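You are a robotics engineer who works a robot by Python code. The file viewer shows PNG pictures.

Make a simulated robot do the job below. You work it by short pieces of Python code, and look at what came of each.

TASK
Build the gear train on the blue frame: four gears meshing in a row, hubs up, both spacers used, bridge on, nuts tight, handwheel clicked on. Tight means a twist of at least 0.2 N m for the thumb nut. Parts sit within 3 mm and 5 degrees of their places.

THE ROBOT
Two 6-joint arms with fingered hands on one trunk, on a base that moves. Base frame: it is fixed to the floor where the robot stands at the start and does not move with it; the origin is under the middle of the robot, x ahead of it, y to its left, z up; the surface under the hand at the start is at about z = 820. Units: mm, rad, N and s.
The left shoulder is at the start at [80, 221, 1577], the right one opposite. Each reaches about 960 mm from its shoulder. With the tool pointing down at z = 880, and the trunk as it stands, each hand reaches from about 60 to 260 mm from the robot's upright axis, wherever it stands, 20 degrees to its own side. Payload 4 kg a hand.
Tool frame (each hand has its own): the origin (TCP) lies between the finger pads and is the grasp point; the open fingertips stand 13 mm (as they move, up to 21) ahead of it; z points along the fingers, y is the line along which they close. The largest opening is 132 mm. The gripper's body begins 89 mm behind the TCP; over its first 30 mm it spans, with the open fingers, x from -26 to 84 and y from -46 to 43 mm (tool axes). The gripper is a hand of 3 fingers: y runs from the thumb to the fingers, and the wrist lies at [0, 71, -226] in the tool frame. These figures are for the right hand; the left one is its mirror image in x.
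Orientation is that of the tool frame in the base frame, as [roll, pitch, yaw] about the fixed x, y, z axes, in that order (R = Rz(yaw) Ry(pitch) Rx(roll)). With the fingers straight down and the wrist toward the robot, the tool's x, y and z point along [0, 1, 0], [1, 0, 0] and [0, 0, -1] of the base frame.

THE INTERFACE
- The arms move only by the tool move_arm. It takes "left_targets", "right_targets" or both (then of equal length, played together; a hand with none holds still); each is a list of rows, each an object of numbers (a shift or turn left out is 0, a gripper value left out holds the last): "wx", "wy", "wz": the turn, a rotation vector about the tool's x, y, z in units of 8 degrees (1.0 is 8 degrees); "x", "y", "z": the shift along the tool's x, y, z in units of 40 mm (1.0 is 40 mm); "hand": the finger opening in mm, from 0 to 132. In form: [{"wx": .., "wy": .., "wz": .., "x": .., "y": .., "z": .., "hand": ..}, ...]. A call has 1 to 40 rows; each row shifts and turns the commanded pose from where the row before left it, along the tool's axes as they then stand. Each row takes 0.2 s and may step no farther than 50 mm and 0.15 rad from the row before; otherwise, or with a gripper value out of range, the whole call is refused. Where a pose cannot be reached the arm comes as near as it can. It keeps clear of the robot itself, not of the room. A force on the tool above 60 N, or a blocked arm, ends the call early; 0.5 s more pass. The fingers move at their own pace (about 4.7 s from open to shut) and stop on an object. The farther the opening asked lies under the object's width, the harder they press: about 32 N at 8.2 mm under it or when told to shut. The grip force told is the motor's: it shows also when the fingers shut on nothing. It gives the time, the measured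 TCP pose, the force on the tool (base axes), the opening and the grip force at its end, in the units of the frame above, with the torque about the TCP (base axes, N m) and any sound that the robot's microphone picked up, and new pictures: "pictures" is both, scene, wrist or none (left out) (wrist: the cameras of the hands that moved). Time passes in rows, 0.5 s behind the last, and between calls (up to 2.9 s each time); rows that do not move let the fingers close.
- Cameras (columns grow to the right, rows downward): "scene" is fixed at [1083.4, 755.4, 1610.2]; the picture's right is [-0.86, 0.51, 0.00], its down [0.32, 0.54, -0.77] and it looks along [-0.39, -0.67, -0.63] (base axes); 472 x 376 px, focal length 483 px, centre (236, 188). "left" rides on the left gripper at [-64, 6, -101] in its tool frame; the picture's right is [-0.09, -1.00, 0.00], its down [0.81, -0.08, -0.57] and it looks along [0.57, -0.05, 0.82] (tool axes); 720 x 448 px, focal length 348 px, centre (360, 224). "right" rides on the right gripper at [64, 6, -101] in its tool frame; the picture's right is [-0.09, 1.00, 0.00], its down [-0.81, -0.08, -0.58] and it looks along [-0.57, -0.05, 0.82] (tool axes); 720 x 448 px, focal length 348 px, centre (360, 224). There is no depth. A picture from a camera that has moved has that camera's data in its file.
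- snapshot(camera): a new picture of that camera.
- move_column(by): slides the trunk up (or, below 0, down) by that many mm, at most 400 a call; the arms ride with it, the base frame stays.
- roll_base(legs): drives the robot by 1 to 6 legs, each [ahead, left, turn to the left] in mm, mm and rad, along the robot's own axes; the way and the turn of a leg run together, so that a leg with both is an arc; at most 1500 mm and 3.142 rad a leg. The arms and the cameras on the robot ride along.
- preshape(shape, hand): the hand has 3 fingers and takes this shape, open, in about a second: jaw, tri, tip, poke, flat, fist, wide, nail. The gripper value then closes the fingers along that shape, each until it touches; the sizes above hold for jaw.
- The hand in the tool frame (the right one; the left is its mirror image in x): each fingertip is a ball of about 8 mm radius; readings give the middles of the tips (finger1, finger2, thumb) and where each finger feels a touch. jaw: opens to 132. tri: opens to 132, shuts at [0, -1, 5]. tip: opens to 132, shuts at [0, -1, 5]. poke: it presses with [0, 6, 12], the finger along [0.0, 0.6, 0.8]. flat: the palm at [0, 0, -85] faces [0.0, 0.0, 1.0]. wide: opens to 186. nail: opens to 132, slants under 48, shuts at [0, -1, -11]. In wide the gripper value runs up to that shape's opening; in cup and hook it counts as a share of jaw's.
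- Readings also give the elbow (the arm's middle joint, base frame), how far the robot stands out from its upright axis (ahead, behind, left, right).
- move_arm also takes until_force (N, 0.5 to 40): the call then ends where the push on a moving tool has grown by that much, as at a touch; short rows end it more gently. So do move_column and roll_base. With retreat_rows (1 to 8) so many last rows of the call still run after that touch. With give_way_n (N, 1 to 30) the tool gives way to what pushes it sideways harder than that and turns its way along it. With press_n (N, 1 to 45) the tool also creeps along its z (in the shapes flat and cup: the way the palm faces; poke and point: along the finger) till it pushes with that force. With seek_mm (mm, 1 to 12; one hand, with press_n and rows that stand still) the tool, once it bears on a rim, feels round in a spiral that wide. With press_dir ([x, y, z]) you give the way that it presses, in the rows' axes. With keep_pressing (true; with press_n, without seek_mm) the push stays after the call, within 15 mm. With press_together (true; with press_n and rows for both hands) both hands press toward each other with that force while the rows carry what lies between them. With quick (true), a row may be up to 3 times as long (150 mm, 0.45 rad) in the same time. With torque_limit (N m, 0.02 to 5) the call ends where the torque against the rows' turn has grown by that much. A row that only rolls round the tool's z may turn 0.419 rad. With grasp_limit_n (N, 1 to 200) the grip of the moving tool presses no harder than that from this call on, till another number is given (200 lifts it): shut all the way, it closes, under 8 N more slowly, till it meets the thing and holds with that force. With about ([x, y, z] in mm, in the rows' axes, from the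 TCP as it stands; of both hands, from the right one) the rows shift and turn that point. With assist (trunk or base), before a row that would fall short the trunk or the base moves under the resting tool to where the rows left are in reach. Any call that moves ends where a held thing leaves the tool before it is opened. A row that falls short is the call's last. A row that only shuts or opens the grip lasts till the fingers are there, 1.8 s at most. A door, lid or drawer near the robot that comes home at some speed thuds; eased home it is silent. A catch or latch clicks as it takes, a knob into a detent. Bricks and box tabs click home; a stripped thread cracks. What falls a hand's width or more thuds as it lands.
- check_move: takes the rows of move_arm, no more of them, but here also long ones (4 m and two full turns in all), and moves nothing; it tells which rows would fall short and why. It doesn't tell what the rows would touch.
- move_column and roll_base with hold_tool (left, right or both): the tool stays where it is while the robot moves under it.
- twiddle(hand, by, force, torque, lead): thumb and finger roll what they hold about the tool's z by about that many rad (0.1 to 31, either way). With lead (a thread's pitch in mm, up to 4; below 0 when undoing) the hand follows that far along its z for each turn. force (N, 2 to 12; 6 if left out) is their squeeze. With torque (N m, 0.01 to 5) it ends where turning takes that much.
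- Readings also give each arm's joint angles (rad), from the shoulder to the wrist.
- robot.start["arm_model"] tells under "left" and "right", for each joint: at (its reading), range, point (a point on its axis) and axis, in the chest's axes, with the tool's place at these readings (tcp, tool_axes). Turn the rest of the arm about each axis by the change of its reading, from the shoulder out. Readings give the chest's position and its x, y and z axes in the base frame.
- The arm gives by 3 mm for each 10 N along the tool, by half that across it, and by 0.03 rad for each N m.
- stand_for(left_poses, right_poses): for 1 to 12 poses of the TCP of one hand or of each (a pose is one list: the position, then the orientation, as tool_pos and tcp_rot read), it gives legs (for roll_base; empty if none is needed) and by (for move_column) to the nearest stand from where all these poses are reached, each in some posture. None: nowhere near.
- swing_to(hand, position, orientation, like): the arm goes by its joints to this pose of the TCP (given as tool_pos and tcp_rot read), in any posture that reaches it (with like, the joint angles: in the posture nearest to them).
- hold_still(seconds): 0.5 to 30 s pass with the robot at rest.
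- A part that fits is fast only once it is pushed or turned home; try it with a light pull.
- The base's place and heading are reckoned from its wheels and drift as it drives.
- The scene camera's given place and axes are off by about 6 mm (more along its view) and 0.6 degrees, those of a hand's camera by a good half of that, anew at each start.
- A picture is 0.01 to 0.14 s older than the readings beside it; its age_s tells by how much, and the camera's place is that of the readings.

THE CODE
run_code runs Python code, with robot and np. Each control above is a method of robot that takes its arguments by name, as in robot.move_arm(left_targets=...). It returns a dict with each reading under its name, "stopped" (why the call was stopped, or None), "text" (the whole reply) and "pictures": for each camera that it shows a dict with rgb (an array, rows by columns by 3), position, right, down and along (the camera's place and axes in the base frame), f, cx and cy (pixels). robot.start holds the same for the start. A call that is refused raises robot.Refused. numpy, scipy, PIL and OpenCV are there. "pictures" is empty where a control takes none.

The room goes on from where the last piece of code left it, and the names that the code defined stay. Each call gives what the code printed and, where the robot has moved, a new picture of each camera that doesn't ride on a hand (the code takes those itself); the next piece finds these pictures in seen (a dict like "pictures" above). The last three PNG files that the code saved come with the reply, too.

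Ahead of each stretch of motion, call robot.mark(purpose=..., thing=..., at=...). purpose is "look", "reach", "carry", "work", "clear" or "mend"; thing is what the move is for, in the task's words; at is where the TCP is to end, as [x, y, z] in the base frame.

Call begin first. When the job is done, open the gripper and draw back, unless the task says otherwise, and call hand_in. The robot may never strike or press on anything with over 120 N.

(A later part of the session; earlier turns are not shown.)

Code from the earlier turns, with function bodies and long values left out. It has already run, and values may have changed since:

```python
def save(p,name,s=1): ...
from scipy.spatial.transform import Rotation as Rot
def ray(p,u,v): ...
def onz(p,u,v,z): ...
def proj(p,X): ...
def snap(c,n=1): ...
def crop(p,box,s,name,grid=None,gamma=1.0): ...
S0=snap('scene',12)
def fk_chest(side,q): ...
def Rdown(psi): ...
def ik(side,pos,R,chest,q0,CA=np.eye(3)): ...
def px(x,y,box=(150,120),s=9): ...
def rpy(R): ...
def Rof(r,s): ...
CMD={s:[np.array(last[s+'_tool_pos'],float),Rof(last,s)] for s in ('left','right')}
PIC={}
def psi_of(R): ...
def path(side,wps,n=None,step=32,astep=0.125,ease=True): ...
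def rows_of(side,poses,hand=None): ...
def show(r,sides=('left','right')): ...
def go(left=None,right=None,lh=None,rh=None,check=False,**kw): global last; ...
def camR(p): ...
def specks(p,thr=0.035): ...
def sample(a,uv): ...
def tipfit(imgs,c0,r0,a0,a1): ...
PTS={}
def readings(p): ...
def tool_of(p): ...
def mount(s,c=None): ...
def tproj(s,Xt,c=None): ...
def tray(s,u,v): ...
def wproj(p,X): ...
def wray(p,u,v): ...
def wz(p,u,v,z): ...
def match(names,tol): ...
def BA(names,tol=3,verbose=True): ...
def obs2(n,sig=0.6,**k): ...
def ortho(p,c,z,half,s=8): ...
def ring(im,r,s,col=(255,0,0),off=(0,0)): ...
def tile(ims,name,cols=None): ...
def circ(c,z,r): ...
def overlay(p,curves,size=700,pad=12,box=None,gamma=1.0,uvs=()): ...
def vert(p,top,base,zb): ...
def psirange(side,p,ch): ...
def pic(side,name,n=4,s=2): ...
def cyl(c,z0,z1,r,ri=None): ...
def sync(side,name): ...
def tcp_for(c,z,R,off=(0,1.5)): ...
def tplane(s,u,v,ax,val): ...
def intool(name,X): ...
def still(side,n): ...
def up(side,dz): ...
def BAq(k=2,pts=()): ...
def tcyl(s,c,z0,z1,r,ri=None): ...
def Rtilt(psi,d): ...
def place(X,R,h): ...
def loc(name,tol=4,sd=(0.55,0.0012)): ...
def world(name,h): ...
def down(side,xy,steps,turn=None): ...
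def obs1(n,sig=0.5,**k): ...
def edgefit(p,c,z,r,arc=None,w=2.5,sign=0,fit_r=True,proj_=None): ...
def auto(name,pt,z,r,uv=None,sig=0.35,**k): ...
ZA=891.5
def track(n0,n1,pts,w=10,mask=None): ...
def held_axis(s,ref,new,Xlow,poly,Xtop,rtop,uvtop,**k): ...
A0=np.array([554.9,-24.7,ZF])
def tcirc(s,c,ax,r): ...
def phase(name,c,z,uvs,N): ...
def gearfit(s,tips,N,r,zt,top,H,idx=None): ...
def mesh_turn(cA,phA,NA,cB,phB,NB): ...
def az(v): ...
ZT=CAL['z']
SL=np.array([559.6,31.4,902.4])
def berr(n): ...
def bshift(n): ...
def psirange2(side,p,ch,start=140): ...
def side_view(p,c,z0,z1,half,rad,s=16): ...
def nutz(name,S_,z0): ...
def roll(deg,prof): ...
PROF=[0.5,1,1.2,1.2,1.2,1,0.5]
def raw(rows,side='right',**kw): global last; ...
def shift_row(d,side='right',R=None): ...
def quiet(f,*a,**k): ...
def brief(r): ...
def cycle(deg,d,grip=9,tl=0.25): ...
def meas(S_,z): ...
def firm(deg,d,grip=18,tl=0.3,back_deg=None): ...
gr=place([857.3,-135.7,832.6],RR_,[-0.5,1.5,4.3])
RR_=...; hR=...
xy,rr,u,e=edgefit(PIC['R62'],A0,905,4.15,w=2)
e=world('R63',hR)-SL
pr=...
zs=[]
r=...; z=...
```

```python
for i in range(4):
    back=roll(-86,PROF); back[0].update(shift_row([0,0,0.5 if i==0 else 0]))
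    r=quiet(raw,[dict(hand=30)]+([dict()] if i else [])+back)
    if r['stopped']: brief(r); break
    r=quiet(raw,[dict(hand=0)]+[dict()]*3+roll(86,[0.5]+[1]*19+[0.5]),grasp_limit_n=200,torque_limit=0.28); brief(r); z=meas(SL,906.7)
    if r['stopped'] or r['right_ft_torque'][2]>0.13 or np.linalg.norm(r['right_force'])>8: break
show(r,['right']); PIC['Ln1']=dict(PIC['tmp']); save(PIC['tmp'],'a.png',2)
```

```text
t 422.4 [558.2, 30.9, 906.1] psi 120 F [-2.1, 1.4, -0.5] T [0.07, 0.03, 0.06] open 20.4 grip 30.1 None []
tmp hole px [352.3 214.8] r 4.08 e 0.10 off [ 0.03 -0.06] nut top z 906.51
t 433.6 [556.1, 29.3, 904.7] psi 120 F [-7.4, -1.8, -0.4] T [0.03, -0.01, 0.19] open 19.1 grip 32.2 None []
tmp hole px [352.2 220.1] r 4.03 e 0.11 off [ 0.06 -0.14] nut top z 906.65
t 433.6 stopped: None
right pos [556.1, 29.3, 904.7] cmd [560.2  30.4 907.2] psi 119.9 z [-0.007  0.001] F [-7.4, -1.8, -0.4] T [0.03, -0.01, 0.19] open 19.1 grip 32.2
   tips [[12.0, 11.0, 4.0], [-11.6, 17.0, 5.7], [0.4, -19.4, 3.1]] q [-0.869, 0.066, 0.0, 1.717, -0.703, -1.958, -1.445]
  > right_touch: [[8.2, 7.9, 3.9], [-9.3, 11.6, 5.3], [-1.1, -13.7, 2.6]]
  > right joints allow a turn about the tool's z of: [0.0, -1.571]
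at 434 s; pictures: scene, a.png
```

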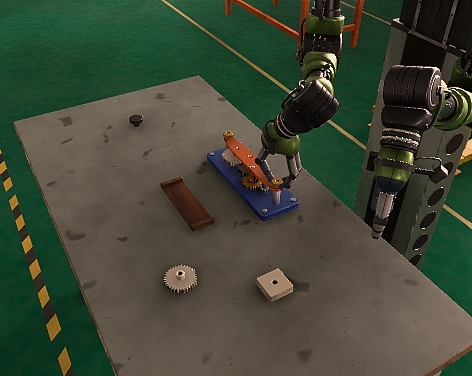

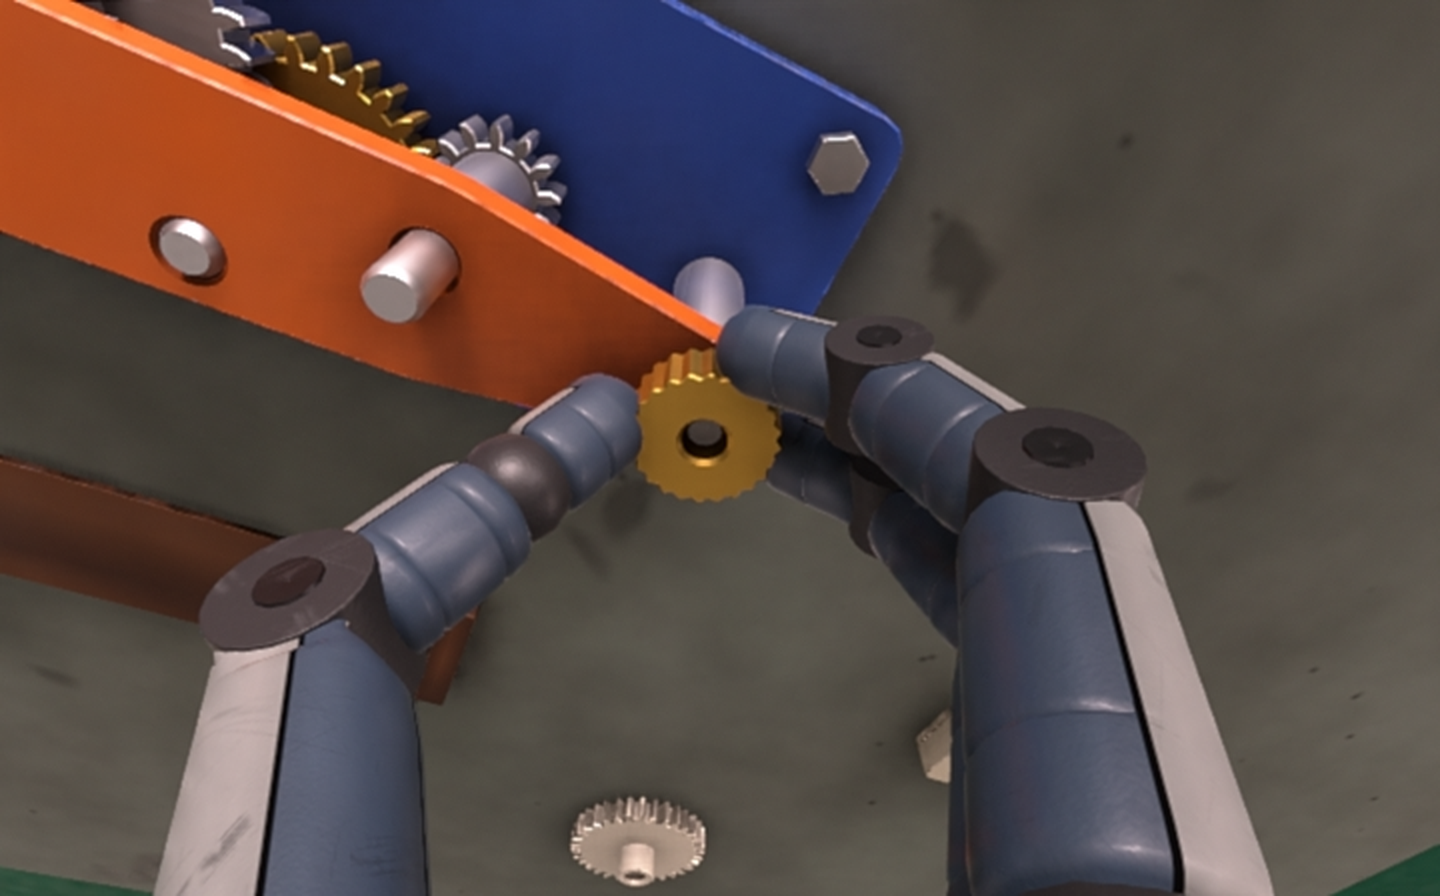

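```python
back=roll(-40,[0.6,1,1,0.6]); back[1].update(shift_row(Rdown(150)@[-1.2,0,0]))
r=quiet(raw,[dict(hand=31),dict()]+back); brief(r)
r=quiet(raw,[dict(hand=0)]+[dict()]*5,grasp_limit_n=200); brief(r); z=meas(SL,906.5); PIC['Ln2']=dict(PIC['tmp'])
r=raw(roll(30,[1]*15),torque_limit=0.28); z=meas(SL,906.5); PIC['Ln3']=dict(PIC['tmp'])
tile([ring(ortho(PIC[n],SL,906.3,17,15),14,15) for n in ('Ln1','Ln2','Ln3')],'a.png')
```

```text
t 436.9 [559.9, 30.7, 906.2] psi 160 F [0.5, -0.4, -0.4] T [0.0, 0.04, -0.02] open 30.0 grip 0.1 None []
t 439.8 [559.8, 31.3, 904.7] psi 160 F [0.7, -0.5, 0.0] T [-0.01, 0.05, 0.04] open 21.2 grip 22.9 None []
tmp hole px [351.4 211.1] r 4.05 e 0.10 off [ 0.04 -0.02] nut top z 906.31
t 442.6 stopped: stopped in row 8 (right hand): the torque grew by the amount asked; the commanded pose is now the measured one
right pos [559.9, 31.2, 904.5] cmd [560.7  31.5 907.2] psi 147.1 z [-0.007  0.005] F [2.9, -0.7, -0.9] T [-0.01, 0.03, 0.22] open 21.3 grip 32.0
   tips [[12.5, 14.0, 4.9], [-12.4, 13.5, 5.9], [-0.2, -19.4, 3.5]] q [-0.88, -0.014, 0.0, 1.812, -0.689, -1.672, -1.805]
  > right_touch: [[8.9, 10.2, 5.7], [-8.0, 10.5, 4.0], [0.2, -14.3, 3.2]]
  > right joints allow a turn about the tool's z of: [0.524, -1.047]
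  > stopped in row 8 (right hand): the torque grew by the amount asked; the commanded pose is now the measured one
tmp hole px [351.3 211.6] r 4.04 e 0.10 off [ 0.05 -0.04] nut top z 906.33
at 443 s; pictures: scene, a.png
```

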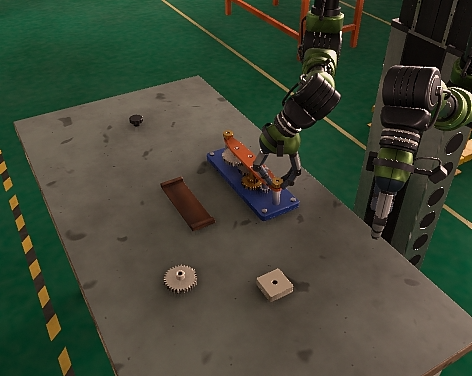

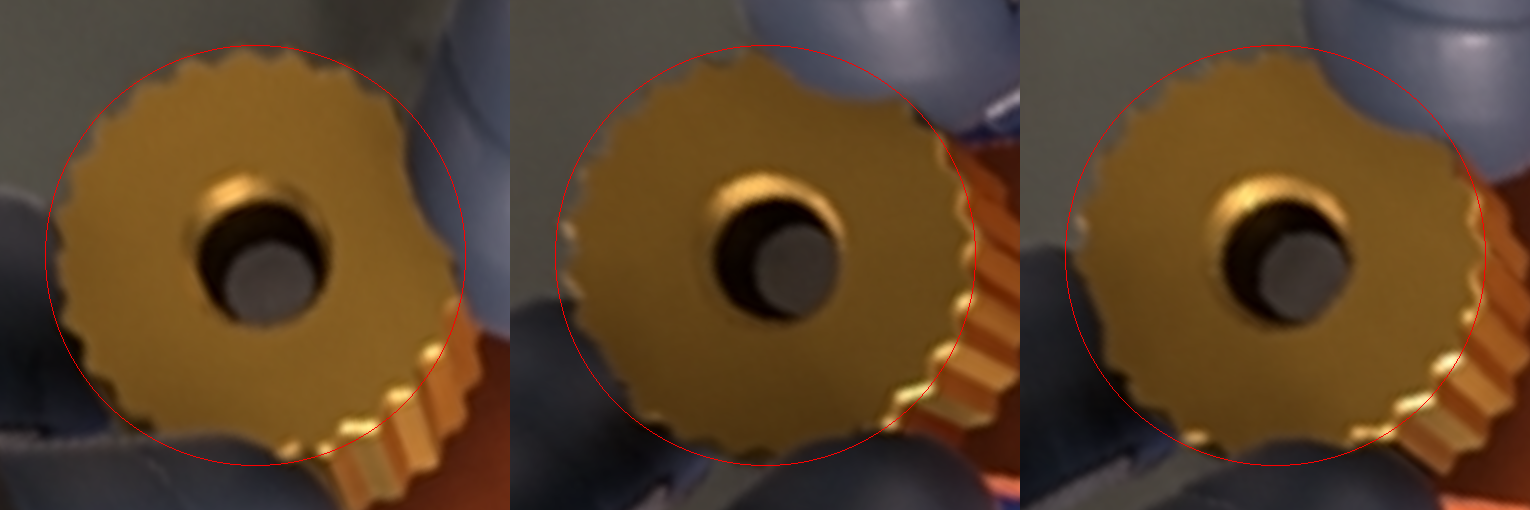

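```python
def tri(L):
    A=np.zeros((3,3));b=np.zeros(3)
    for n,u,v in L:
        o,d=wray(PIC[n],u,v); M=np.eye(3)-np.outer(d,d); A+=M;b+=M@o
    return np.linalg.solve(A,b)
WH=tri([('R0',472.5,307.5),('L44',452,399),('R51',47,373)]); print(WH)
tile([overlay(PIC[n],[circ(WH,WH[2],22),circ(WH,WH[2]-12,22),circ(WH,ZT,10)],520,gamma=0.55) for n in ('R0','L44','R51')],'a.png')
```

```text
[ 722.533 -503.686  841.964]
at 443 s; pictures: a.png
```

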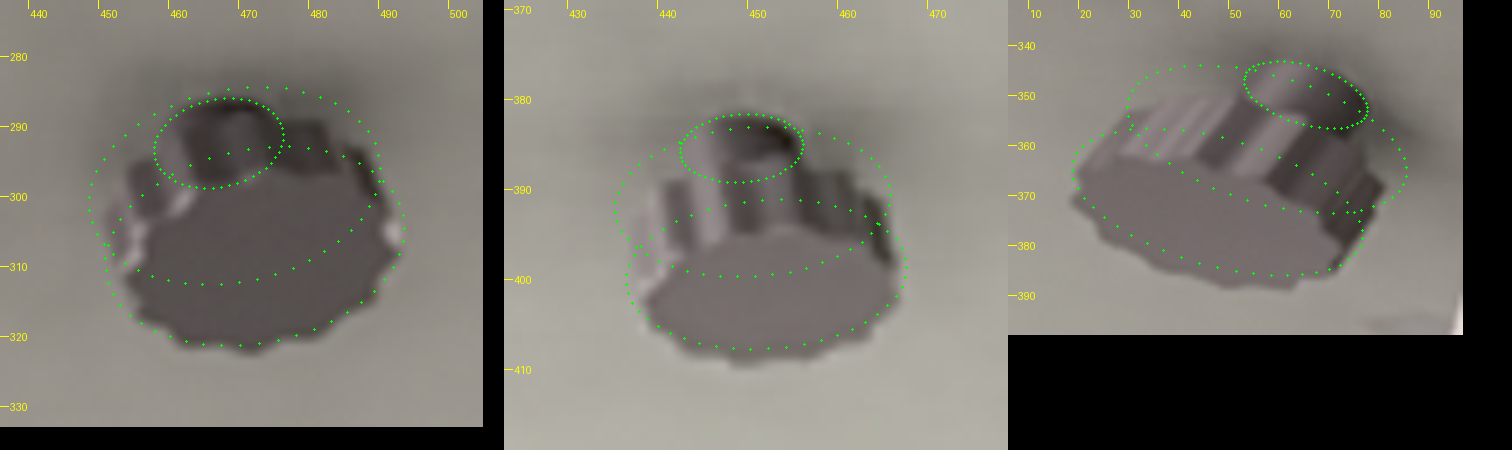

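```python
sync('right','Ln3')
robot.mark(purpose='clear',thing='second thumb nut',at=(CMD['right'][0]+[0,0,30]).tolist())
r=go(right=still('right',2)+path('right',[up('right',30)],n=2),rh=[36,36,45,54])
RR_=Rdown(128); tr=place([*WH[:2],870],RR_,[-0.4,1.0,4.3])
pr=path('right',[([610,-60,938],Rdown(146)),(tr+[-3,20,24],RR_),(tr,RR_)],step=36)
ck=robot.check_move(right_targets=rows_of('right',pr+[(tr-[0,0,31],RR_)]))['text']; print(ck)
if ck.startswith('every row'):
    robot.mark(purpose='reach',thing='handwheel',at=(tr-[0,0,30]).tolist())
    r=go(right=pr); pic('right','R70',s=0); loc('R70')
    overlay(PIC['R70'],[circ(WH,844.5,20),circ(WH,834.5,20)],900,gamma=0.6).save('a.png')
```

```text
t 444.7 stopped: None
right pos [560.0, 31.4, 935.8] cmd [560.   31.2 935.5] psi 146.7 z [-0.006  0.005] F [0.8, -0.7, -0.6] T [-0.01, 0.01, -0.03] open 53.0 grip 0.1
   tips [[11.6, 34.5, 5.2], [-12.5, 33.9, 4.9], [-0.2, -36.3, 3.2]] q [-0.88, 0.0, 0.0, 1.885, -0.7, -1.742, -1.855]
  > right joints allow a turn about the tool's z of: [0.349, -1.047]
every row is in reach
right fingertips at the last pose, as now bent (base frame): [[689.0, -486.0, 838.0], [708.0, -471.0, 838.0], [741.0, -534.0, 839.0]]
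t 448.6 stopped: None
right pos [718.8, -505.9, 873.9] cmd [ 722.8 -504.7  874.3] psi 128.1 z [0.001 0.003] F [-0.9, -0.9, -0.9] T [0.0, -0.01, 0.01] open 53.3 grip 0.1
   tips [[11.6, 34.5, 5.2], [-12.5, 33.9, 4.9], [-0.2, -36.3, 3.2]] q [0.511, 0.244, 0.0, 1.4, -0.295, -1.005, -2.667]
  > right joints allow a turn about the tool's z of: [5.76, -0.175]
R70 specks 9 med 0.15 {} shift [ 0.6 -0.2 -0.2] est [ 719.4 -506.5  874.2] est-cmd [-3.4 -1.7 -0.1] sd [0.25 0.23 0.25]
at 449 s; pictures: scene, a.png
```

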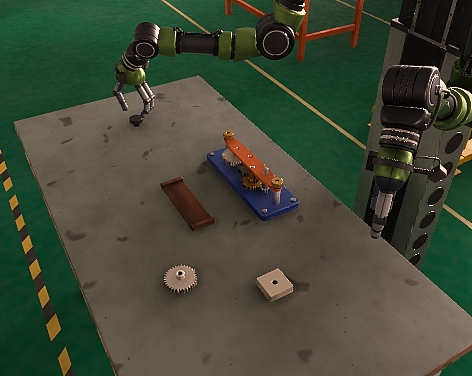

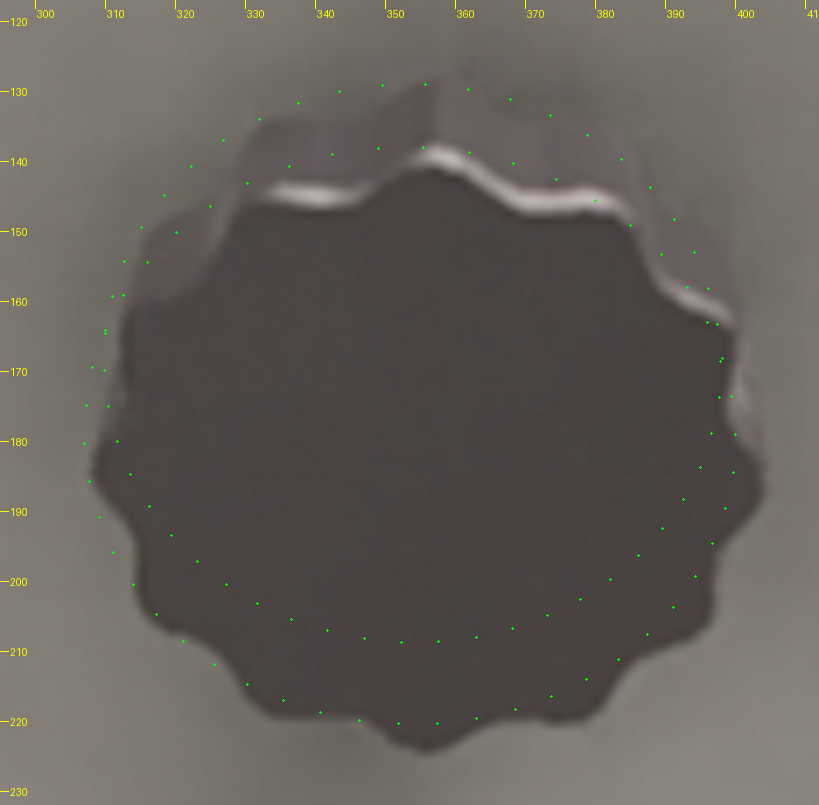

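```python
tipsH=[(307.5,184.5),(311,161),(331,143.7),(357,137.8),(383,144.5),(400,162.5),(404.5,187),(396.3,206.5),(378.5,220.3),(355.7,225),(333,219.3),(315.5,204.5)]
W=np.array([wz(PIC['R70'],u,v,844) for u,v in tipsH]); WH=W.mean(0); print(WH,np.linalg.norm(W-WH,axis=1).round(1)); RW=np.linalg.norm(W-WH,axis=1).mean()
phw=phase('R70',WH,844,tipsH,12); ps=128+((phw+15-128+20)%30-20); print(phw,ps)
RR_=Rtilt(ps,[0,-0.02,1]); gr=place([*WH[:2],839.8],RR_,[-0.5,1.2,4.3]); sync('right','R70')
r=go(right=path('right',[(gr+[0,0,14],RR_),(gr,RR_)],n=5),rh=48)
pic('right','R71',s=0); loc('R71'); sync('right','R71')
r=go(right=[(gr,RR_)]*3,rh=[44,0,0],grasp_limit_n=16)
pic('right','R72',s=0); loc('R72')
if 26<r['right_opening']<42 and r['right_gripper_force']>6:
    sync('right','R72'); zb=tool_of(PIC['R72'])[0][2]-ZT; hR=np.array([-0.5,0.8,zb]); RR_=Rtilt(180,[0,-0.02,1]); ST=np.array([554.85,-24.6,905]); tr=place(ST+[0,0,6],RR_,hR)
    pr=path('right',[up('right',20),([690,-380,925],Rtilt(130,[0,-0.02,1])),(tr+[10,-20,14],Rtilt(177,[0,-0.02,1])),(tr,RR_)],step=34)
    ck=robot.check_move(right_targets=rows_of('right',pr+[(tr-[0,0,22],RR_)]))['text']; print(ck)
    if ck.startswith('every row'):
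        robot.mark(purpose='carry',thing='handwheel',at=(tr-[0,0,18]).tolist())
        r=go(right=pr); pic('right','R73'); loc('R73')
        tile([crop(PIC[n],(285,140,430,270),5,None,10,0.6) for n in ('R72','R73')],'a.png')
```

```text
[ 723.186 -502.     844.   ] [21.1 21.8 21.4 21.4 21.5 21.2 21.2 21.3 21.4 21.5 21.2 21. ]
r [21.1 21.8 21.4 21.4 21.5 21.2 21.2 21.3 21.4 21.5 21.2 21. ] ang [ -57.6  -88.2 -119.2 -148.5 -177.8  152.8  120.    91.3   61.6   31.9    2.   -28.4] fit 0.99
1.6509684453782878 136.65096844537828
t 450.8 stopped: None
right pos [723.5, -502.1, 844.7] cmd [ 723.8 -503.2  844.1] psi 136.0 z [-0.013  0.006] F [-1.4, -0.8, -0.1] T [0.01, 0.02, 0.02] open 47.6 grip 0.0
   tips [[12.2, 32.0, 5.4], [-11.6, 32.4, 4.5], [-0.1, -33.1, 3.7]] q [0.518, 0.26, 0.0, 1.297, -0.202, -0.897, -2.822]
  > right joints allow a turn about the tool's z of: [2.269, 0.0]
R71 specks 7 med 0.37 {} shift [0.3 0.1 0.1] est [ 724.  -502.9  844.9] est-cmd [0.2 0.3 0.8] sd [0.26 0.21 0.23]
t 452.3 stopped: None
right pos [723.7, -503.5, 843.5] cmd [ 723.8 -503.2  844.1] psi 136.6 z [-0.017  0.02 ] F [-0.2, 0.0, 0.8] T [0.02, -0.02, -0.01] open 35.2 grip 16.6
   tips [[12.0, 25.1, 5.0], [-11.5, 24.8, 5.2], [0.0, -23.7, 2.4]] q [0.525, 0.265, 0.0, 1.288, -0.182, -0.901, -2.843]
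  > left_mean force: [-0.54, 0.22, -0.11]
  > right_mean force: [-0.25, 0.07, -0.08]
  > right_touch: [[8.4, 20.6, 5.8], [-9.6, 19.7, 5.2], [0.5, -18.0, 3.0]]
  > right joints allow a turn about the tool's z of: [2.269, 0.0]
R72 specks 8 med 0.32 {} shift [-0.1  0.2 -0.1] est [ 723.7 -503.3  843.7] est-cmd [-0.1 -0.1 -0.4] sd [0.23 0.2  0.21]
every row is in reach
right fingertips at the last pose, as now bent (base frame): [[529.0, -38.0, 906.0], [529.0, -14.0, 906.0], [578.0, -25.0, 908.0]]
t 456.9 stopped: None
right pos [553.8, -24.8, 933.4] cmd [556.1 -25.1 934.1] psi -179.9 z [-0.012  0.003] F [0.0, 0.2, -0.1] T [0.04, 0.03, 0.0] open 34.3 grip 16.2
   tips [[12.0, 25.1, 5.0], [-11.5, 24.8, 5.2], [0.0, -23.7, 2.4]] q [-0.716, -0.211, 0.0, 2.091, -0.438, -1.346, -2.445]
  > right_touch: [[8.6, 19.9, 5.0], [-8.1, 19.7, 5.4], [0.4, -18.9, 3.9]]
  > right joints allow a turn about the tool's z of: [1.047, -0.349]
R73 specks 15 med 0.22 {} shift [0.1 0.1 0.6] est [554.  -24.4 934. ] est-cmd [-2.1  0.7 -0.2] sd [0.18 0.15 0.22]
at 457 s; pictures: scene, R73.png, a.png
```

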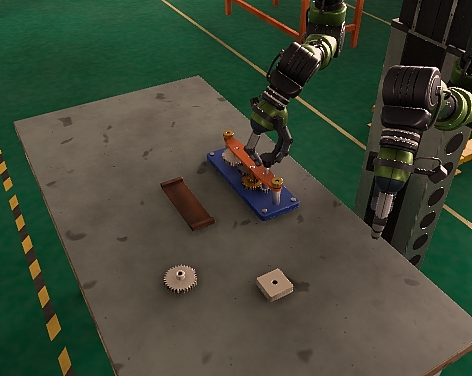

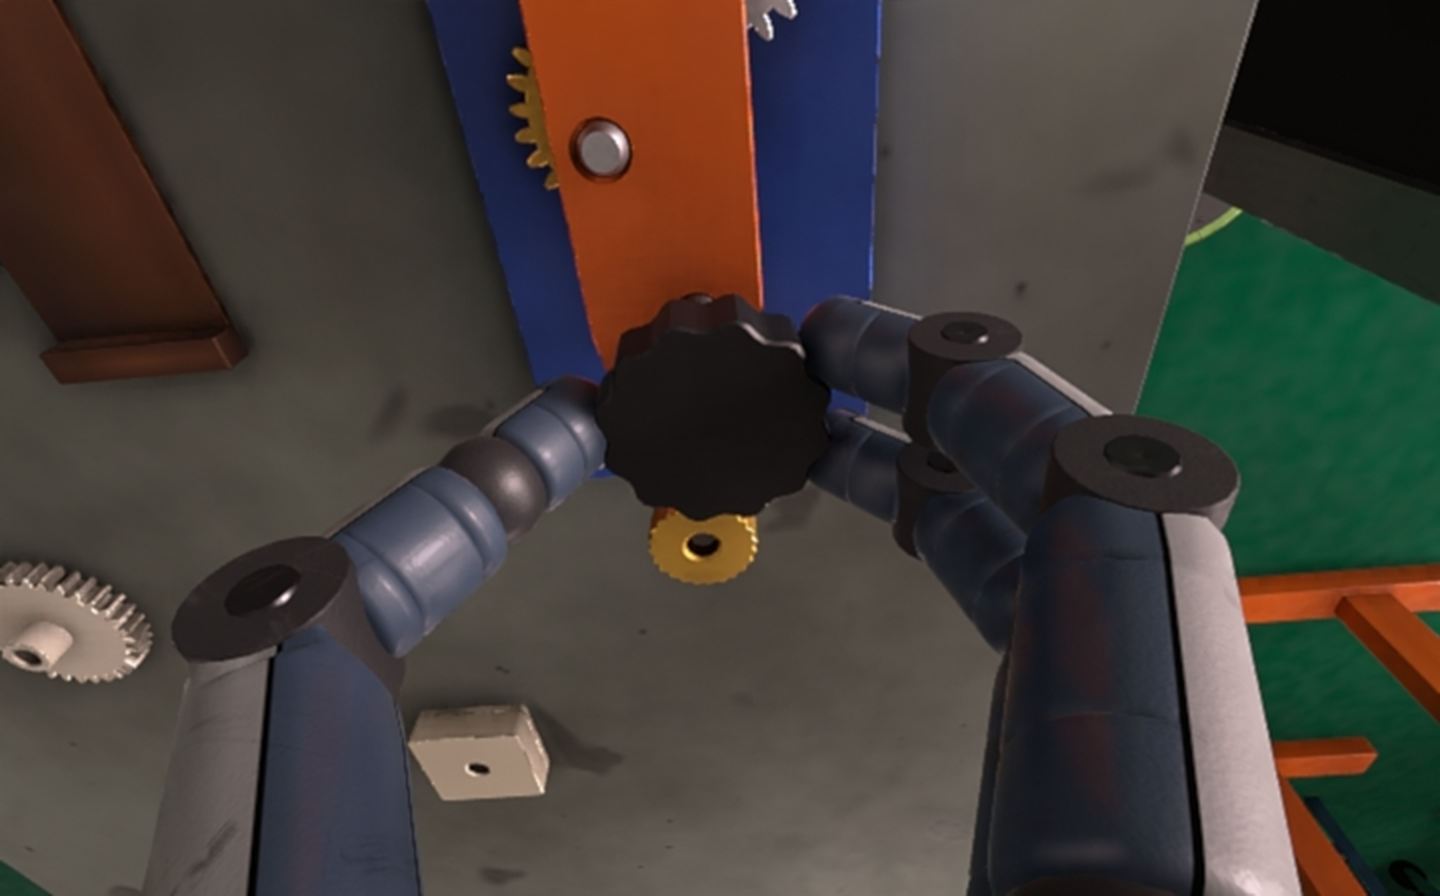

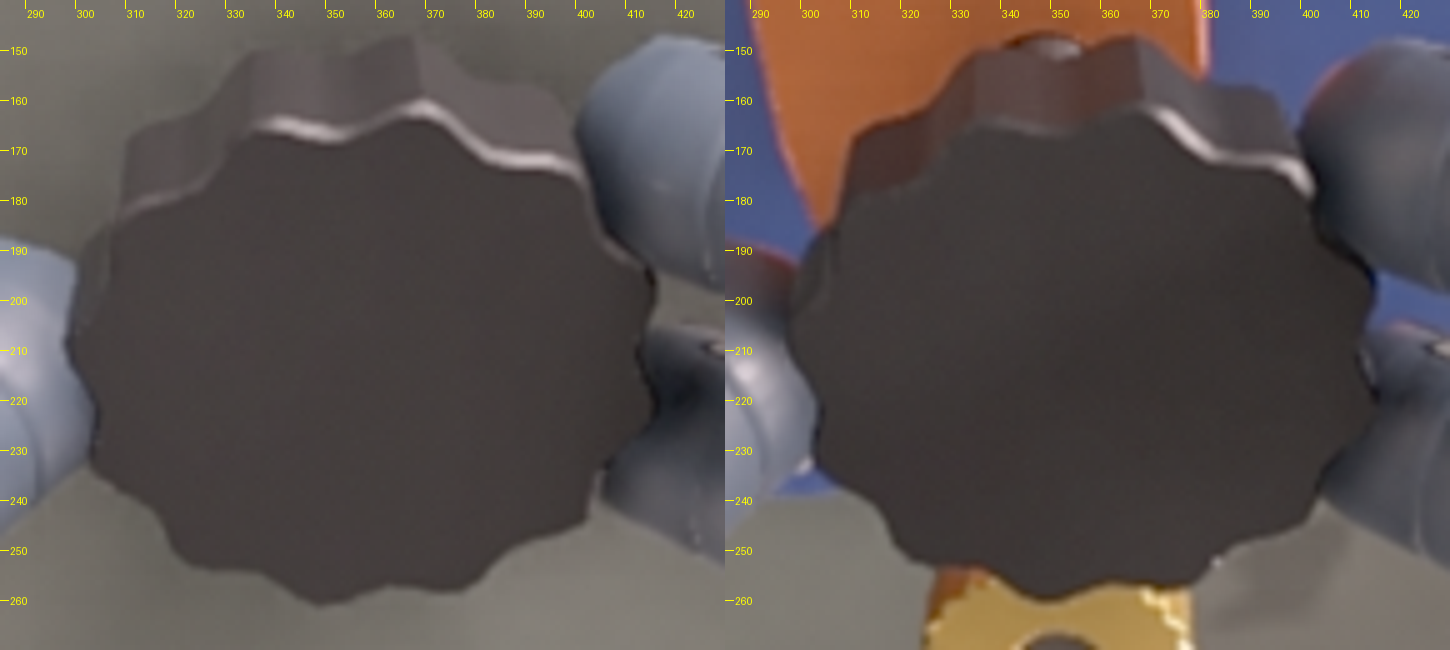

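```python
auto('R73','a1',ZA,3.8,w=1.5); loc('R73')
tipsH2=[(302.7,232),(298.3,207),(308.5,181.5),(334.5,163.5),(369.3,160),(399.5,172.5),(415.5,196),(415.5,222),(401.5,244.5),(378,257.5),(349.5,260.3),(321.5,252)]
W=np.array([tplane('right',u,v,2,zb-23.4) for u,v in tipsH2]); print(W.mean(0),zb)
c,ax,e0=gearfit('right',tipsH2,12,RW,zb-23.4,tproj('right',W.mean(0)),0)
W=np.array([intool('R70',wz(PIC['R70'],u,v,844)) for u,v in tipsH]); gearfit('right',tipsH,12,RW,W[:,2].mean(),tproj('right',W.mean(0)),0)
print('table normal in tool at grasp',tool_of(PIC['R72'])[1].T@[0,0,-1])
print(world('R73',c+ax*23.5)-ST)
```

```text
R73 a1 [570.5 -62.2] r 3.89 [300.1  76.7] e 0.12
R73 specks 15 med 0.22 {'a1': np.float64(0.2)} shift [-0.   0.1  0.6] est [553.9 -24.4 933.9] est-cmd [-2.2  0.7 -0.2] sd [0.11 0.1  0.19]
[-1.155  2.533 -0.243] 23.157213561416597
centre [-1.14  2.59 -0.25] axis [-0.007 -0.033  0.999] r 21.36 rms 0.59
centre [-5.61  1.14 30.2 ] axis [-0.016  0.009  1.   ] r 21.26 rms 0.65
table normal in tool at grasp [ 0.002 -0.026  1.   ]
[-3.052  1.564  5.696]
at 457 s; pictures: none, as the robot has not moved
```

```python
hR=np.array([-1.05,1.8,23.3]); RR_=Rtilt(180,[0.003,-0.033,1]); sync('right','R73')
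r=go(right=path('right',[(place(ST+[0,0,2],RR_,hR),RR_)],n=2))
def rpic(n,s=0):
    pic('right',n,s=s); quiet(loc,n); quiet(auto,n,'a1',ZA,3.8,w=1.5); loc(n)
rpic('R74'); e=world('R74',hR)-ST; print(e)
HP=[(305,185),(330,150),(372,146),(398,165),(392,182),(366,172),(338,174),(318,192)]
if np.linalg.norm(e[:2])<1.3:
    sync('right','R74'); r=go(right=down('right',-0.8*e,[max(0.3,e[2]-1)]+[1.5]*9),until_force=5)
    rpic('R75',1); print(world('R75',hR)-ST,track('R73','R75',HP,6))
```

```text
t 457.7 stopped: None
right pos [557.0, -27.3, 930.0] cmd [557.4 -25.7 930.2] psi -180.0 z [-0.038 -0.003] F [0.5, -0.7, -0.3] T [0.0, -0.01, 0.01] open 34.3 grip 16.6
   tips [[12.0, 25.1, 5.0], [-11.5, 24.8, 5.2], [0.0, -23.7, 2.4]] q [-0.695, -0.195, 0.0, 2.068, -0.415, -1.354, -2.468]
  > right_touch: [[9.6, 20.3, 4.4], [-7.8, 20.0, 5.3], [0.5, -18.0, 4.6]]
  > right joints allow a turn about the tool's z of: [1.047, -0.349]
R74 specks 15 med 0.15 {'a1': np.float64(0.2)} shift [0.3 1.1 0.2] est [557.4 -26.3 929.5] est-cmd [-0.  -0.6 -0.7] sd [0.11 0.1  0.17]
[-0.131 -0.773  1.297]
t 460.1 stopped: None
right pos [558.2, -25.7, 916.3] cmd [557.5 -25.7 915.7] psi -180.0 z [-0.038 -0.001] F [-0.8, 2.2, 1.3] T [0.06, 0.02, 0.0] open 34.1 grip 16.0
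   tips [[12.0, 25.1, 5.0], [-11.5, 24.8, 5.2], [-0.7, -24.9, 2.8]] q [-0.693, -0.199, 0.0, 2.033, -0.417, -1.318, -2.452]
  > right_touch: [[9.1, 19.3, 4.6], [-9.4, 20.0, 5.1], [-0.2, -18.2, 3.5]]
  > right joints allow a turn about the tool's z of: [1.047, -0.349]
R75 specks 13 med 0.25 {'a1': np.float64(0.2)} shift [-0.   0.2 -0.5] est [557.9 -25.7 916.6] est-cmd [ 0.4 -0.   0.9] sd [0.1  0.1  0.17]
[  0.358  -0.128 -11.646] (array([ 0.125, -0.375]), np.float64(0.8947107842055738))
at 460 s; pictures: scene, R75.png
```

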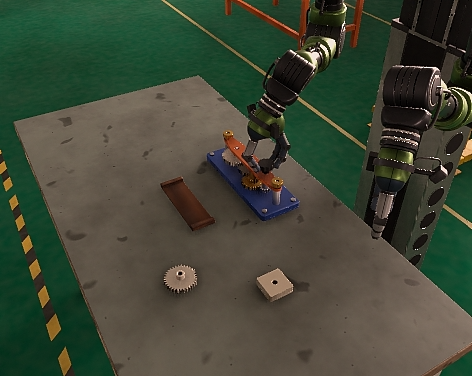

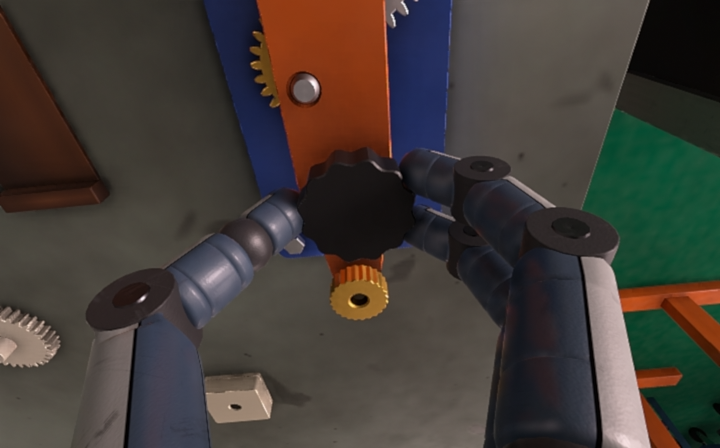

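```python
robot.mark(purpose='work',thing='handwheel',at=[557.5,-25.7,914])
r=go(right=still('right',3)+down('right',[0,0.2],[1]*10),rh=0,grasp_limit_n=200,until_force=22)
rpic('R76',1); print(world('R76',hR)-ST,track('R73','R76',HP,10))
```

```text
t 462.9 stopped: None
right pos [556.8, -25.4, 914.1] cmd [557.5 -25.5 905.7] psi -179.9 z [-0.034 -0.001] F [-1.3, 2.5, 16.3] T [-0.01, 0.11, 0.02] open 34.9 grip 32.4
   tips [[11.8, 25.6, 4.0], [-12.0, 23.4, 4.2], [0.3, -24.3, 2.6]] q [-0.695, -0.199, 0.0, 2.021, -0.421, -1.304, -2.445]
  > right_touch: [[9.9, 20.1, 4.6], [-8.9, 19.3, 4.4], [0.5, -17.8, 3.0]]
  > right joints allow a turn about the tool's z of: [1.047, -0.349]
  > heard: snap
R76 specks 14 med 0.29 {'a1': np.float64(0.1)} shift [ 0.5  1.  -0.7] est [557.8 -24.8 913.6] est-cmd [0.3 0.7 7.9] sd [0.1 0.1 0.2]
[  0.339   0.829 -14.641] (array([0.5 , 2.25]), np.float64(0.9184154807499032))
at 463 s; pictures: scene, R76.png
```

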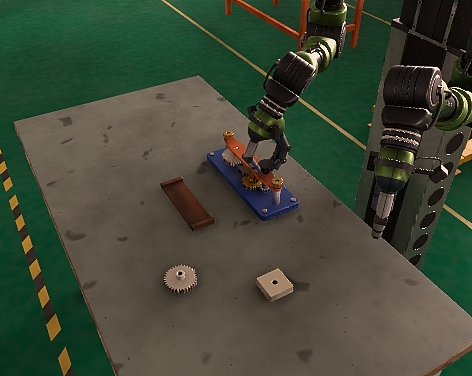

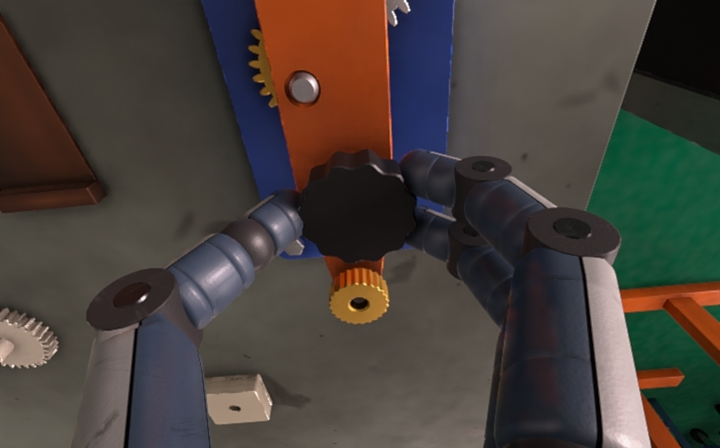

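```python
r=go(right=down('right',[0,0.3],[-4.5,-4]))
r=go(right=down('right',[0,0],[-0.8]*7)+[],until_force=3.5)
rpic('R77',0); print(world('R77',hR)-ST,track('R73','R77',HP,10))
```

```text
t 463.6 stopped: None
right pos [558.0, -24.8, 915.0] cmd [557.5 -25.2 914.2] psi -180.0 z [-0.038 -0.001] F [-0.6, 2.8, -0.2] T [-0.01, -0.01, 0.01] open 34.8 grip 32.0
   tips [[11.8, 25.6, 4.0], [-12.0, 23.4, 4.2], [0.3, -24.3, 2.6]] q [-0.695, -0.199, 0.0, 2.028, -0.419, -1.314, -2.449]
  > right_touch: [[9.7, 19.7, 4.4], [-9.8, 20.3, 3.9], [-0.2, -17.8, 2.7]]
  > right joints allow a turn about the tool's z of: [1.047, -0.349]
t 465.2 stopped: stopped in row 5 (right hand): the force on the tool changed by as much as was asked; the commanded pose now lies on the row's line, as far along as the tool got
right pos [557.3, -25.1, 915.7] cmd [557.5 -25.2 919.8] psi -180.0 z [-0.038 -0.003] F [-0.2, 1.4, -1.8] T [0.06, 0.01, -0.02] open 34.8 grip 32.3
   tips [[11.8, 25.6, 4.0], [-12.0, 23.4, 4.2], [0.3, -24.3, 2.6]] q [-0.698, -0.199, 0.0, 2.028, -0.421, -1.316, -2.449]
  > right_touch: [[10.7, 19.6, 4.4], [-8.7, 20.6, 3.5], [-0.1, -18.2, 3.2]]
  > right joints allow a turn about the tool's z of: [1.047, -0.349]
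  > stopped in row 5 (right hand): the force on the tool changed by as much as was asked; the commanded pose now lies on the row's line, as far along as the tool got
R77 specks 10 med 0.17 {'a1': np.float64(0.1)} shift [-0.2  0.  -0.2] est [557.9 -25.1 915.3] est-cmd [ 0.4  0.2 -4.5] sd [0.1  0.09 0.16]
[  0.34    0.503 -12.872] (array([0.375, 0.625]), np.float64(0.9124992119345567))
at 465 s; pictures: scene
```

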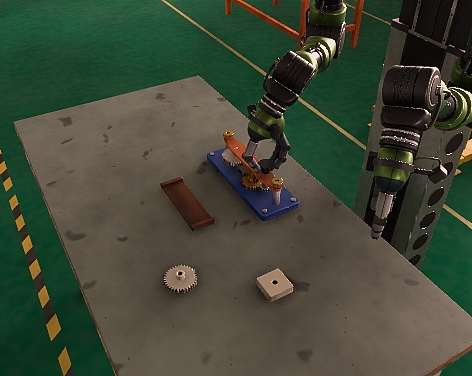

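```python
sync('right','R77')
robot.mark(purpose='clear',thing='handwheel',at=[640,-250,1010])
r=go(right=still('right',3)+path('right',[up('right',45)],n=3),rh=100)
rpic('R78',0)
pr=path('right',[([640,-250,1010],Rdown(160))])
ck=robot.check_move(right_targets=rows_of('right',pr))['text']; print(ck)
if ck.startswith('every row'): r=go(right=pr,rh=132)
pic('right','R79'); loc('R79')
S=snap('scene',10)
tile([crop(S,(195,115,310,230),7,None),overlay(PIC['R78'],[circ(ST,915,21.3),circ(SL,906.4,14)],800,pad=30,gamma=0.7)],'a.png')
d=np.abs(S['rgb']-S0['rgb']).mean(2)
for n,b in dict(spare=(160,260,200,296),block=(255,287,295,303),stand=(160,184,166,190)).items(): print(n,d[b[1]:b[3],b[0]:b[2]].mean().round(1))
```

```text
t 468.2 stopped: None
right pos [556.9, -26.2, 960.2] cmd [557.9 -25.1 960.3] psi -180.0 z [-0.038 -0.003] F [-0.3, 0.6, 0.3] T [-0.01, 0.01, 0.01] open 98.8 grip 0.1
   tips [[12.9, 57.8, 4.4], [-12.2, 57.9, 5.0], [0.1, -58.8, 3.5]] q [-0.695, -0.175, 0.0, 2.143, -0.408, -1.442, -2.506]
  > right joints allow a turn about the tool's z of: [0.873, -0.349]
R78 specks 21 med 0.13 {'a1': np.float64(0.3)} shift [-0.3  0.3  0.1] est [557.1 -26.4 960.7] est-cmd [-0.7 -1.3  0.4] sd [0.13 0.13 0.23]
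every row is in reach
right fingertips at the last pose, as now bent (base frame): [[581.0, -243.0, 1004.0], [589.0, -220.0, 1004.0], [695.0, -271.0, 1005.0]]
t 470.5 stopped: None
right pos [638.2, -250.6, 1010.0] cmd [ 640. -250. 1010.] psi 160.0 z [-0.     0.004] F [0.1, 0.0, 0.4] T [0.0, -0.01, 0.02] open 132.0 grip 0.1
   tips [[11.8, 73.4, 4.7], [-12.4, 74.3, 5.7], [-0.8, -75.4, 4.2]] q [0.026, -0.106, 0.0, 2.224, -0.204, -1.449, -2.861]
  > right joints allow a turn about the tool's z of: [1.047, 0.0]
R79 specks 22 med 0.13 {} shift [ 0.7  0.4 -0.2] est [ 639.3 -250.7 1010.1] est-cmd [-0.7 -0.7  0.1] sd [0.18 0.16 0.23]
spare 12.5
block 8.0
stand 11.7
at 471 s; pictures: scene, R79.png, a.png
```

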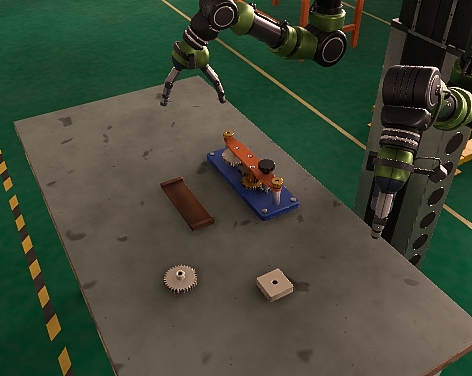

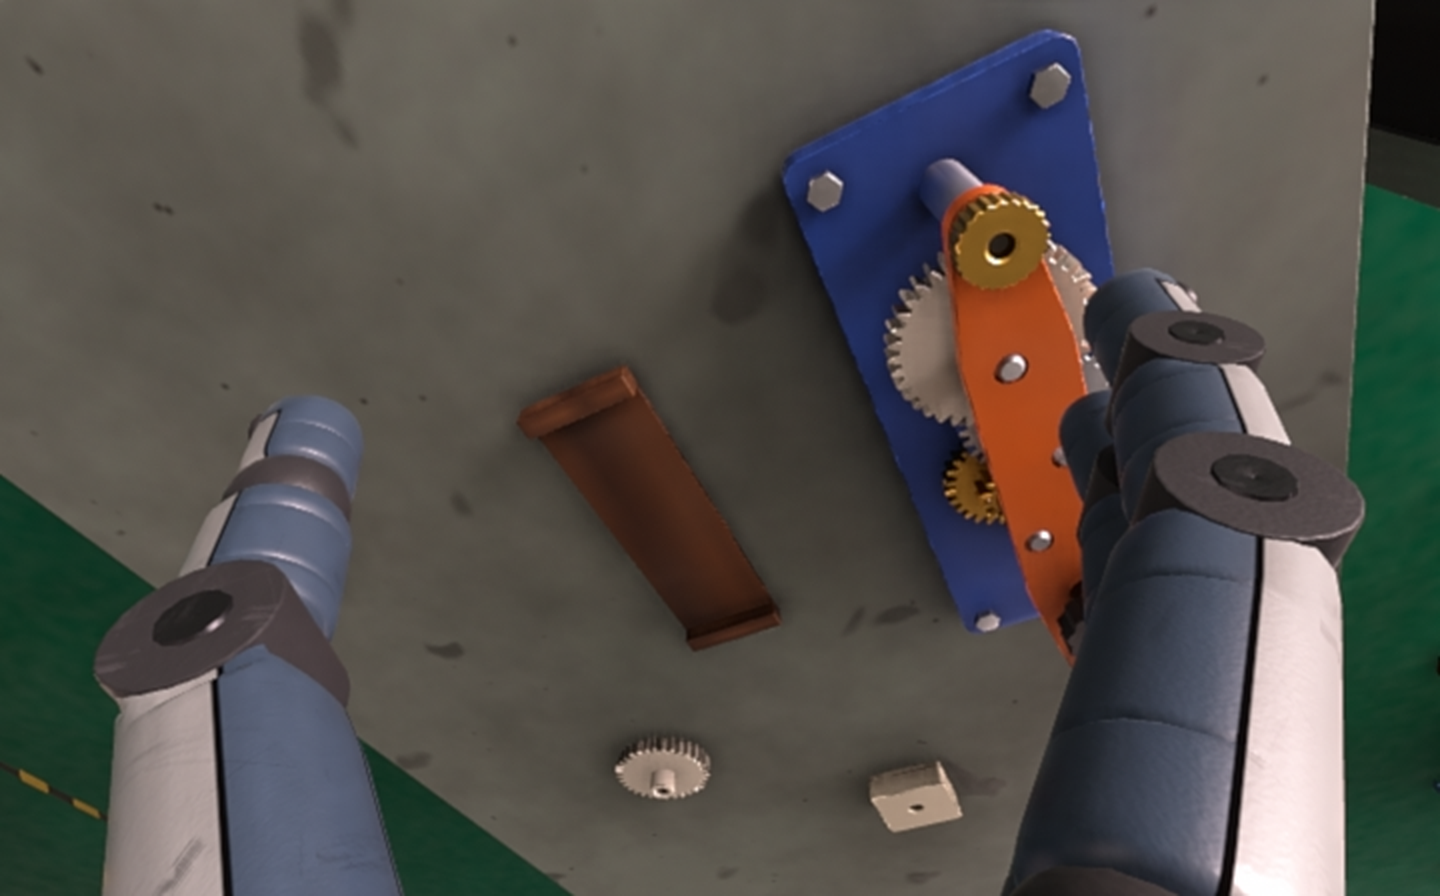

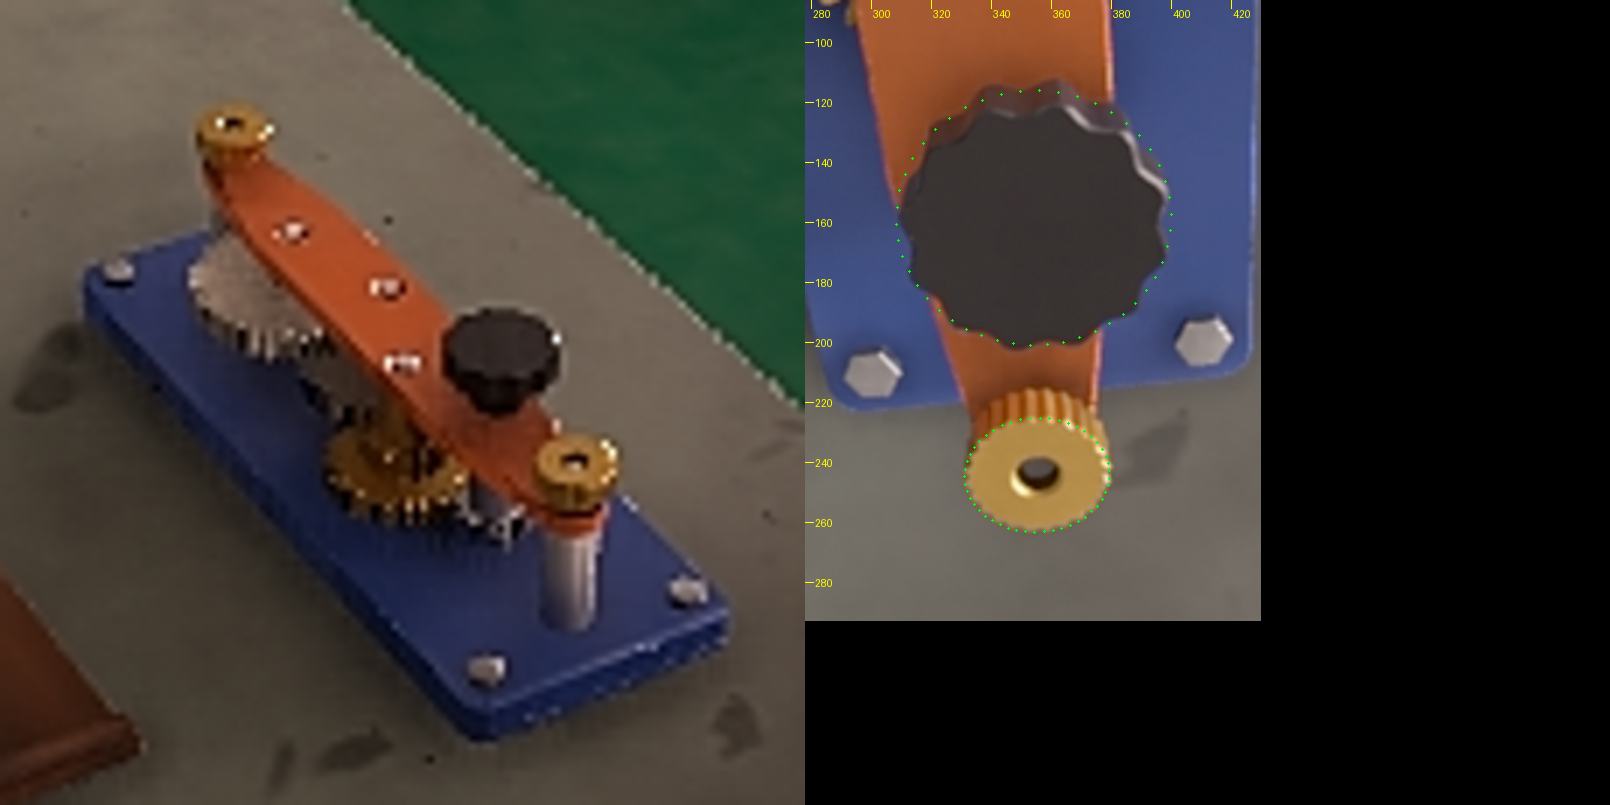

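Request:
hand_in()

```text
Handed in.
```

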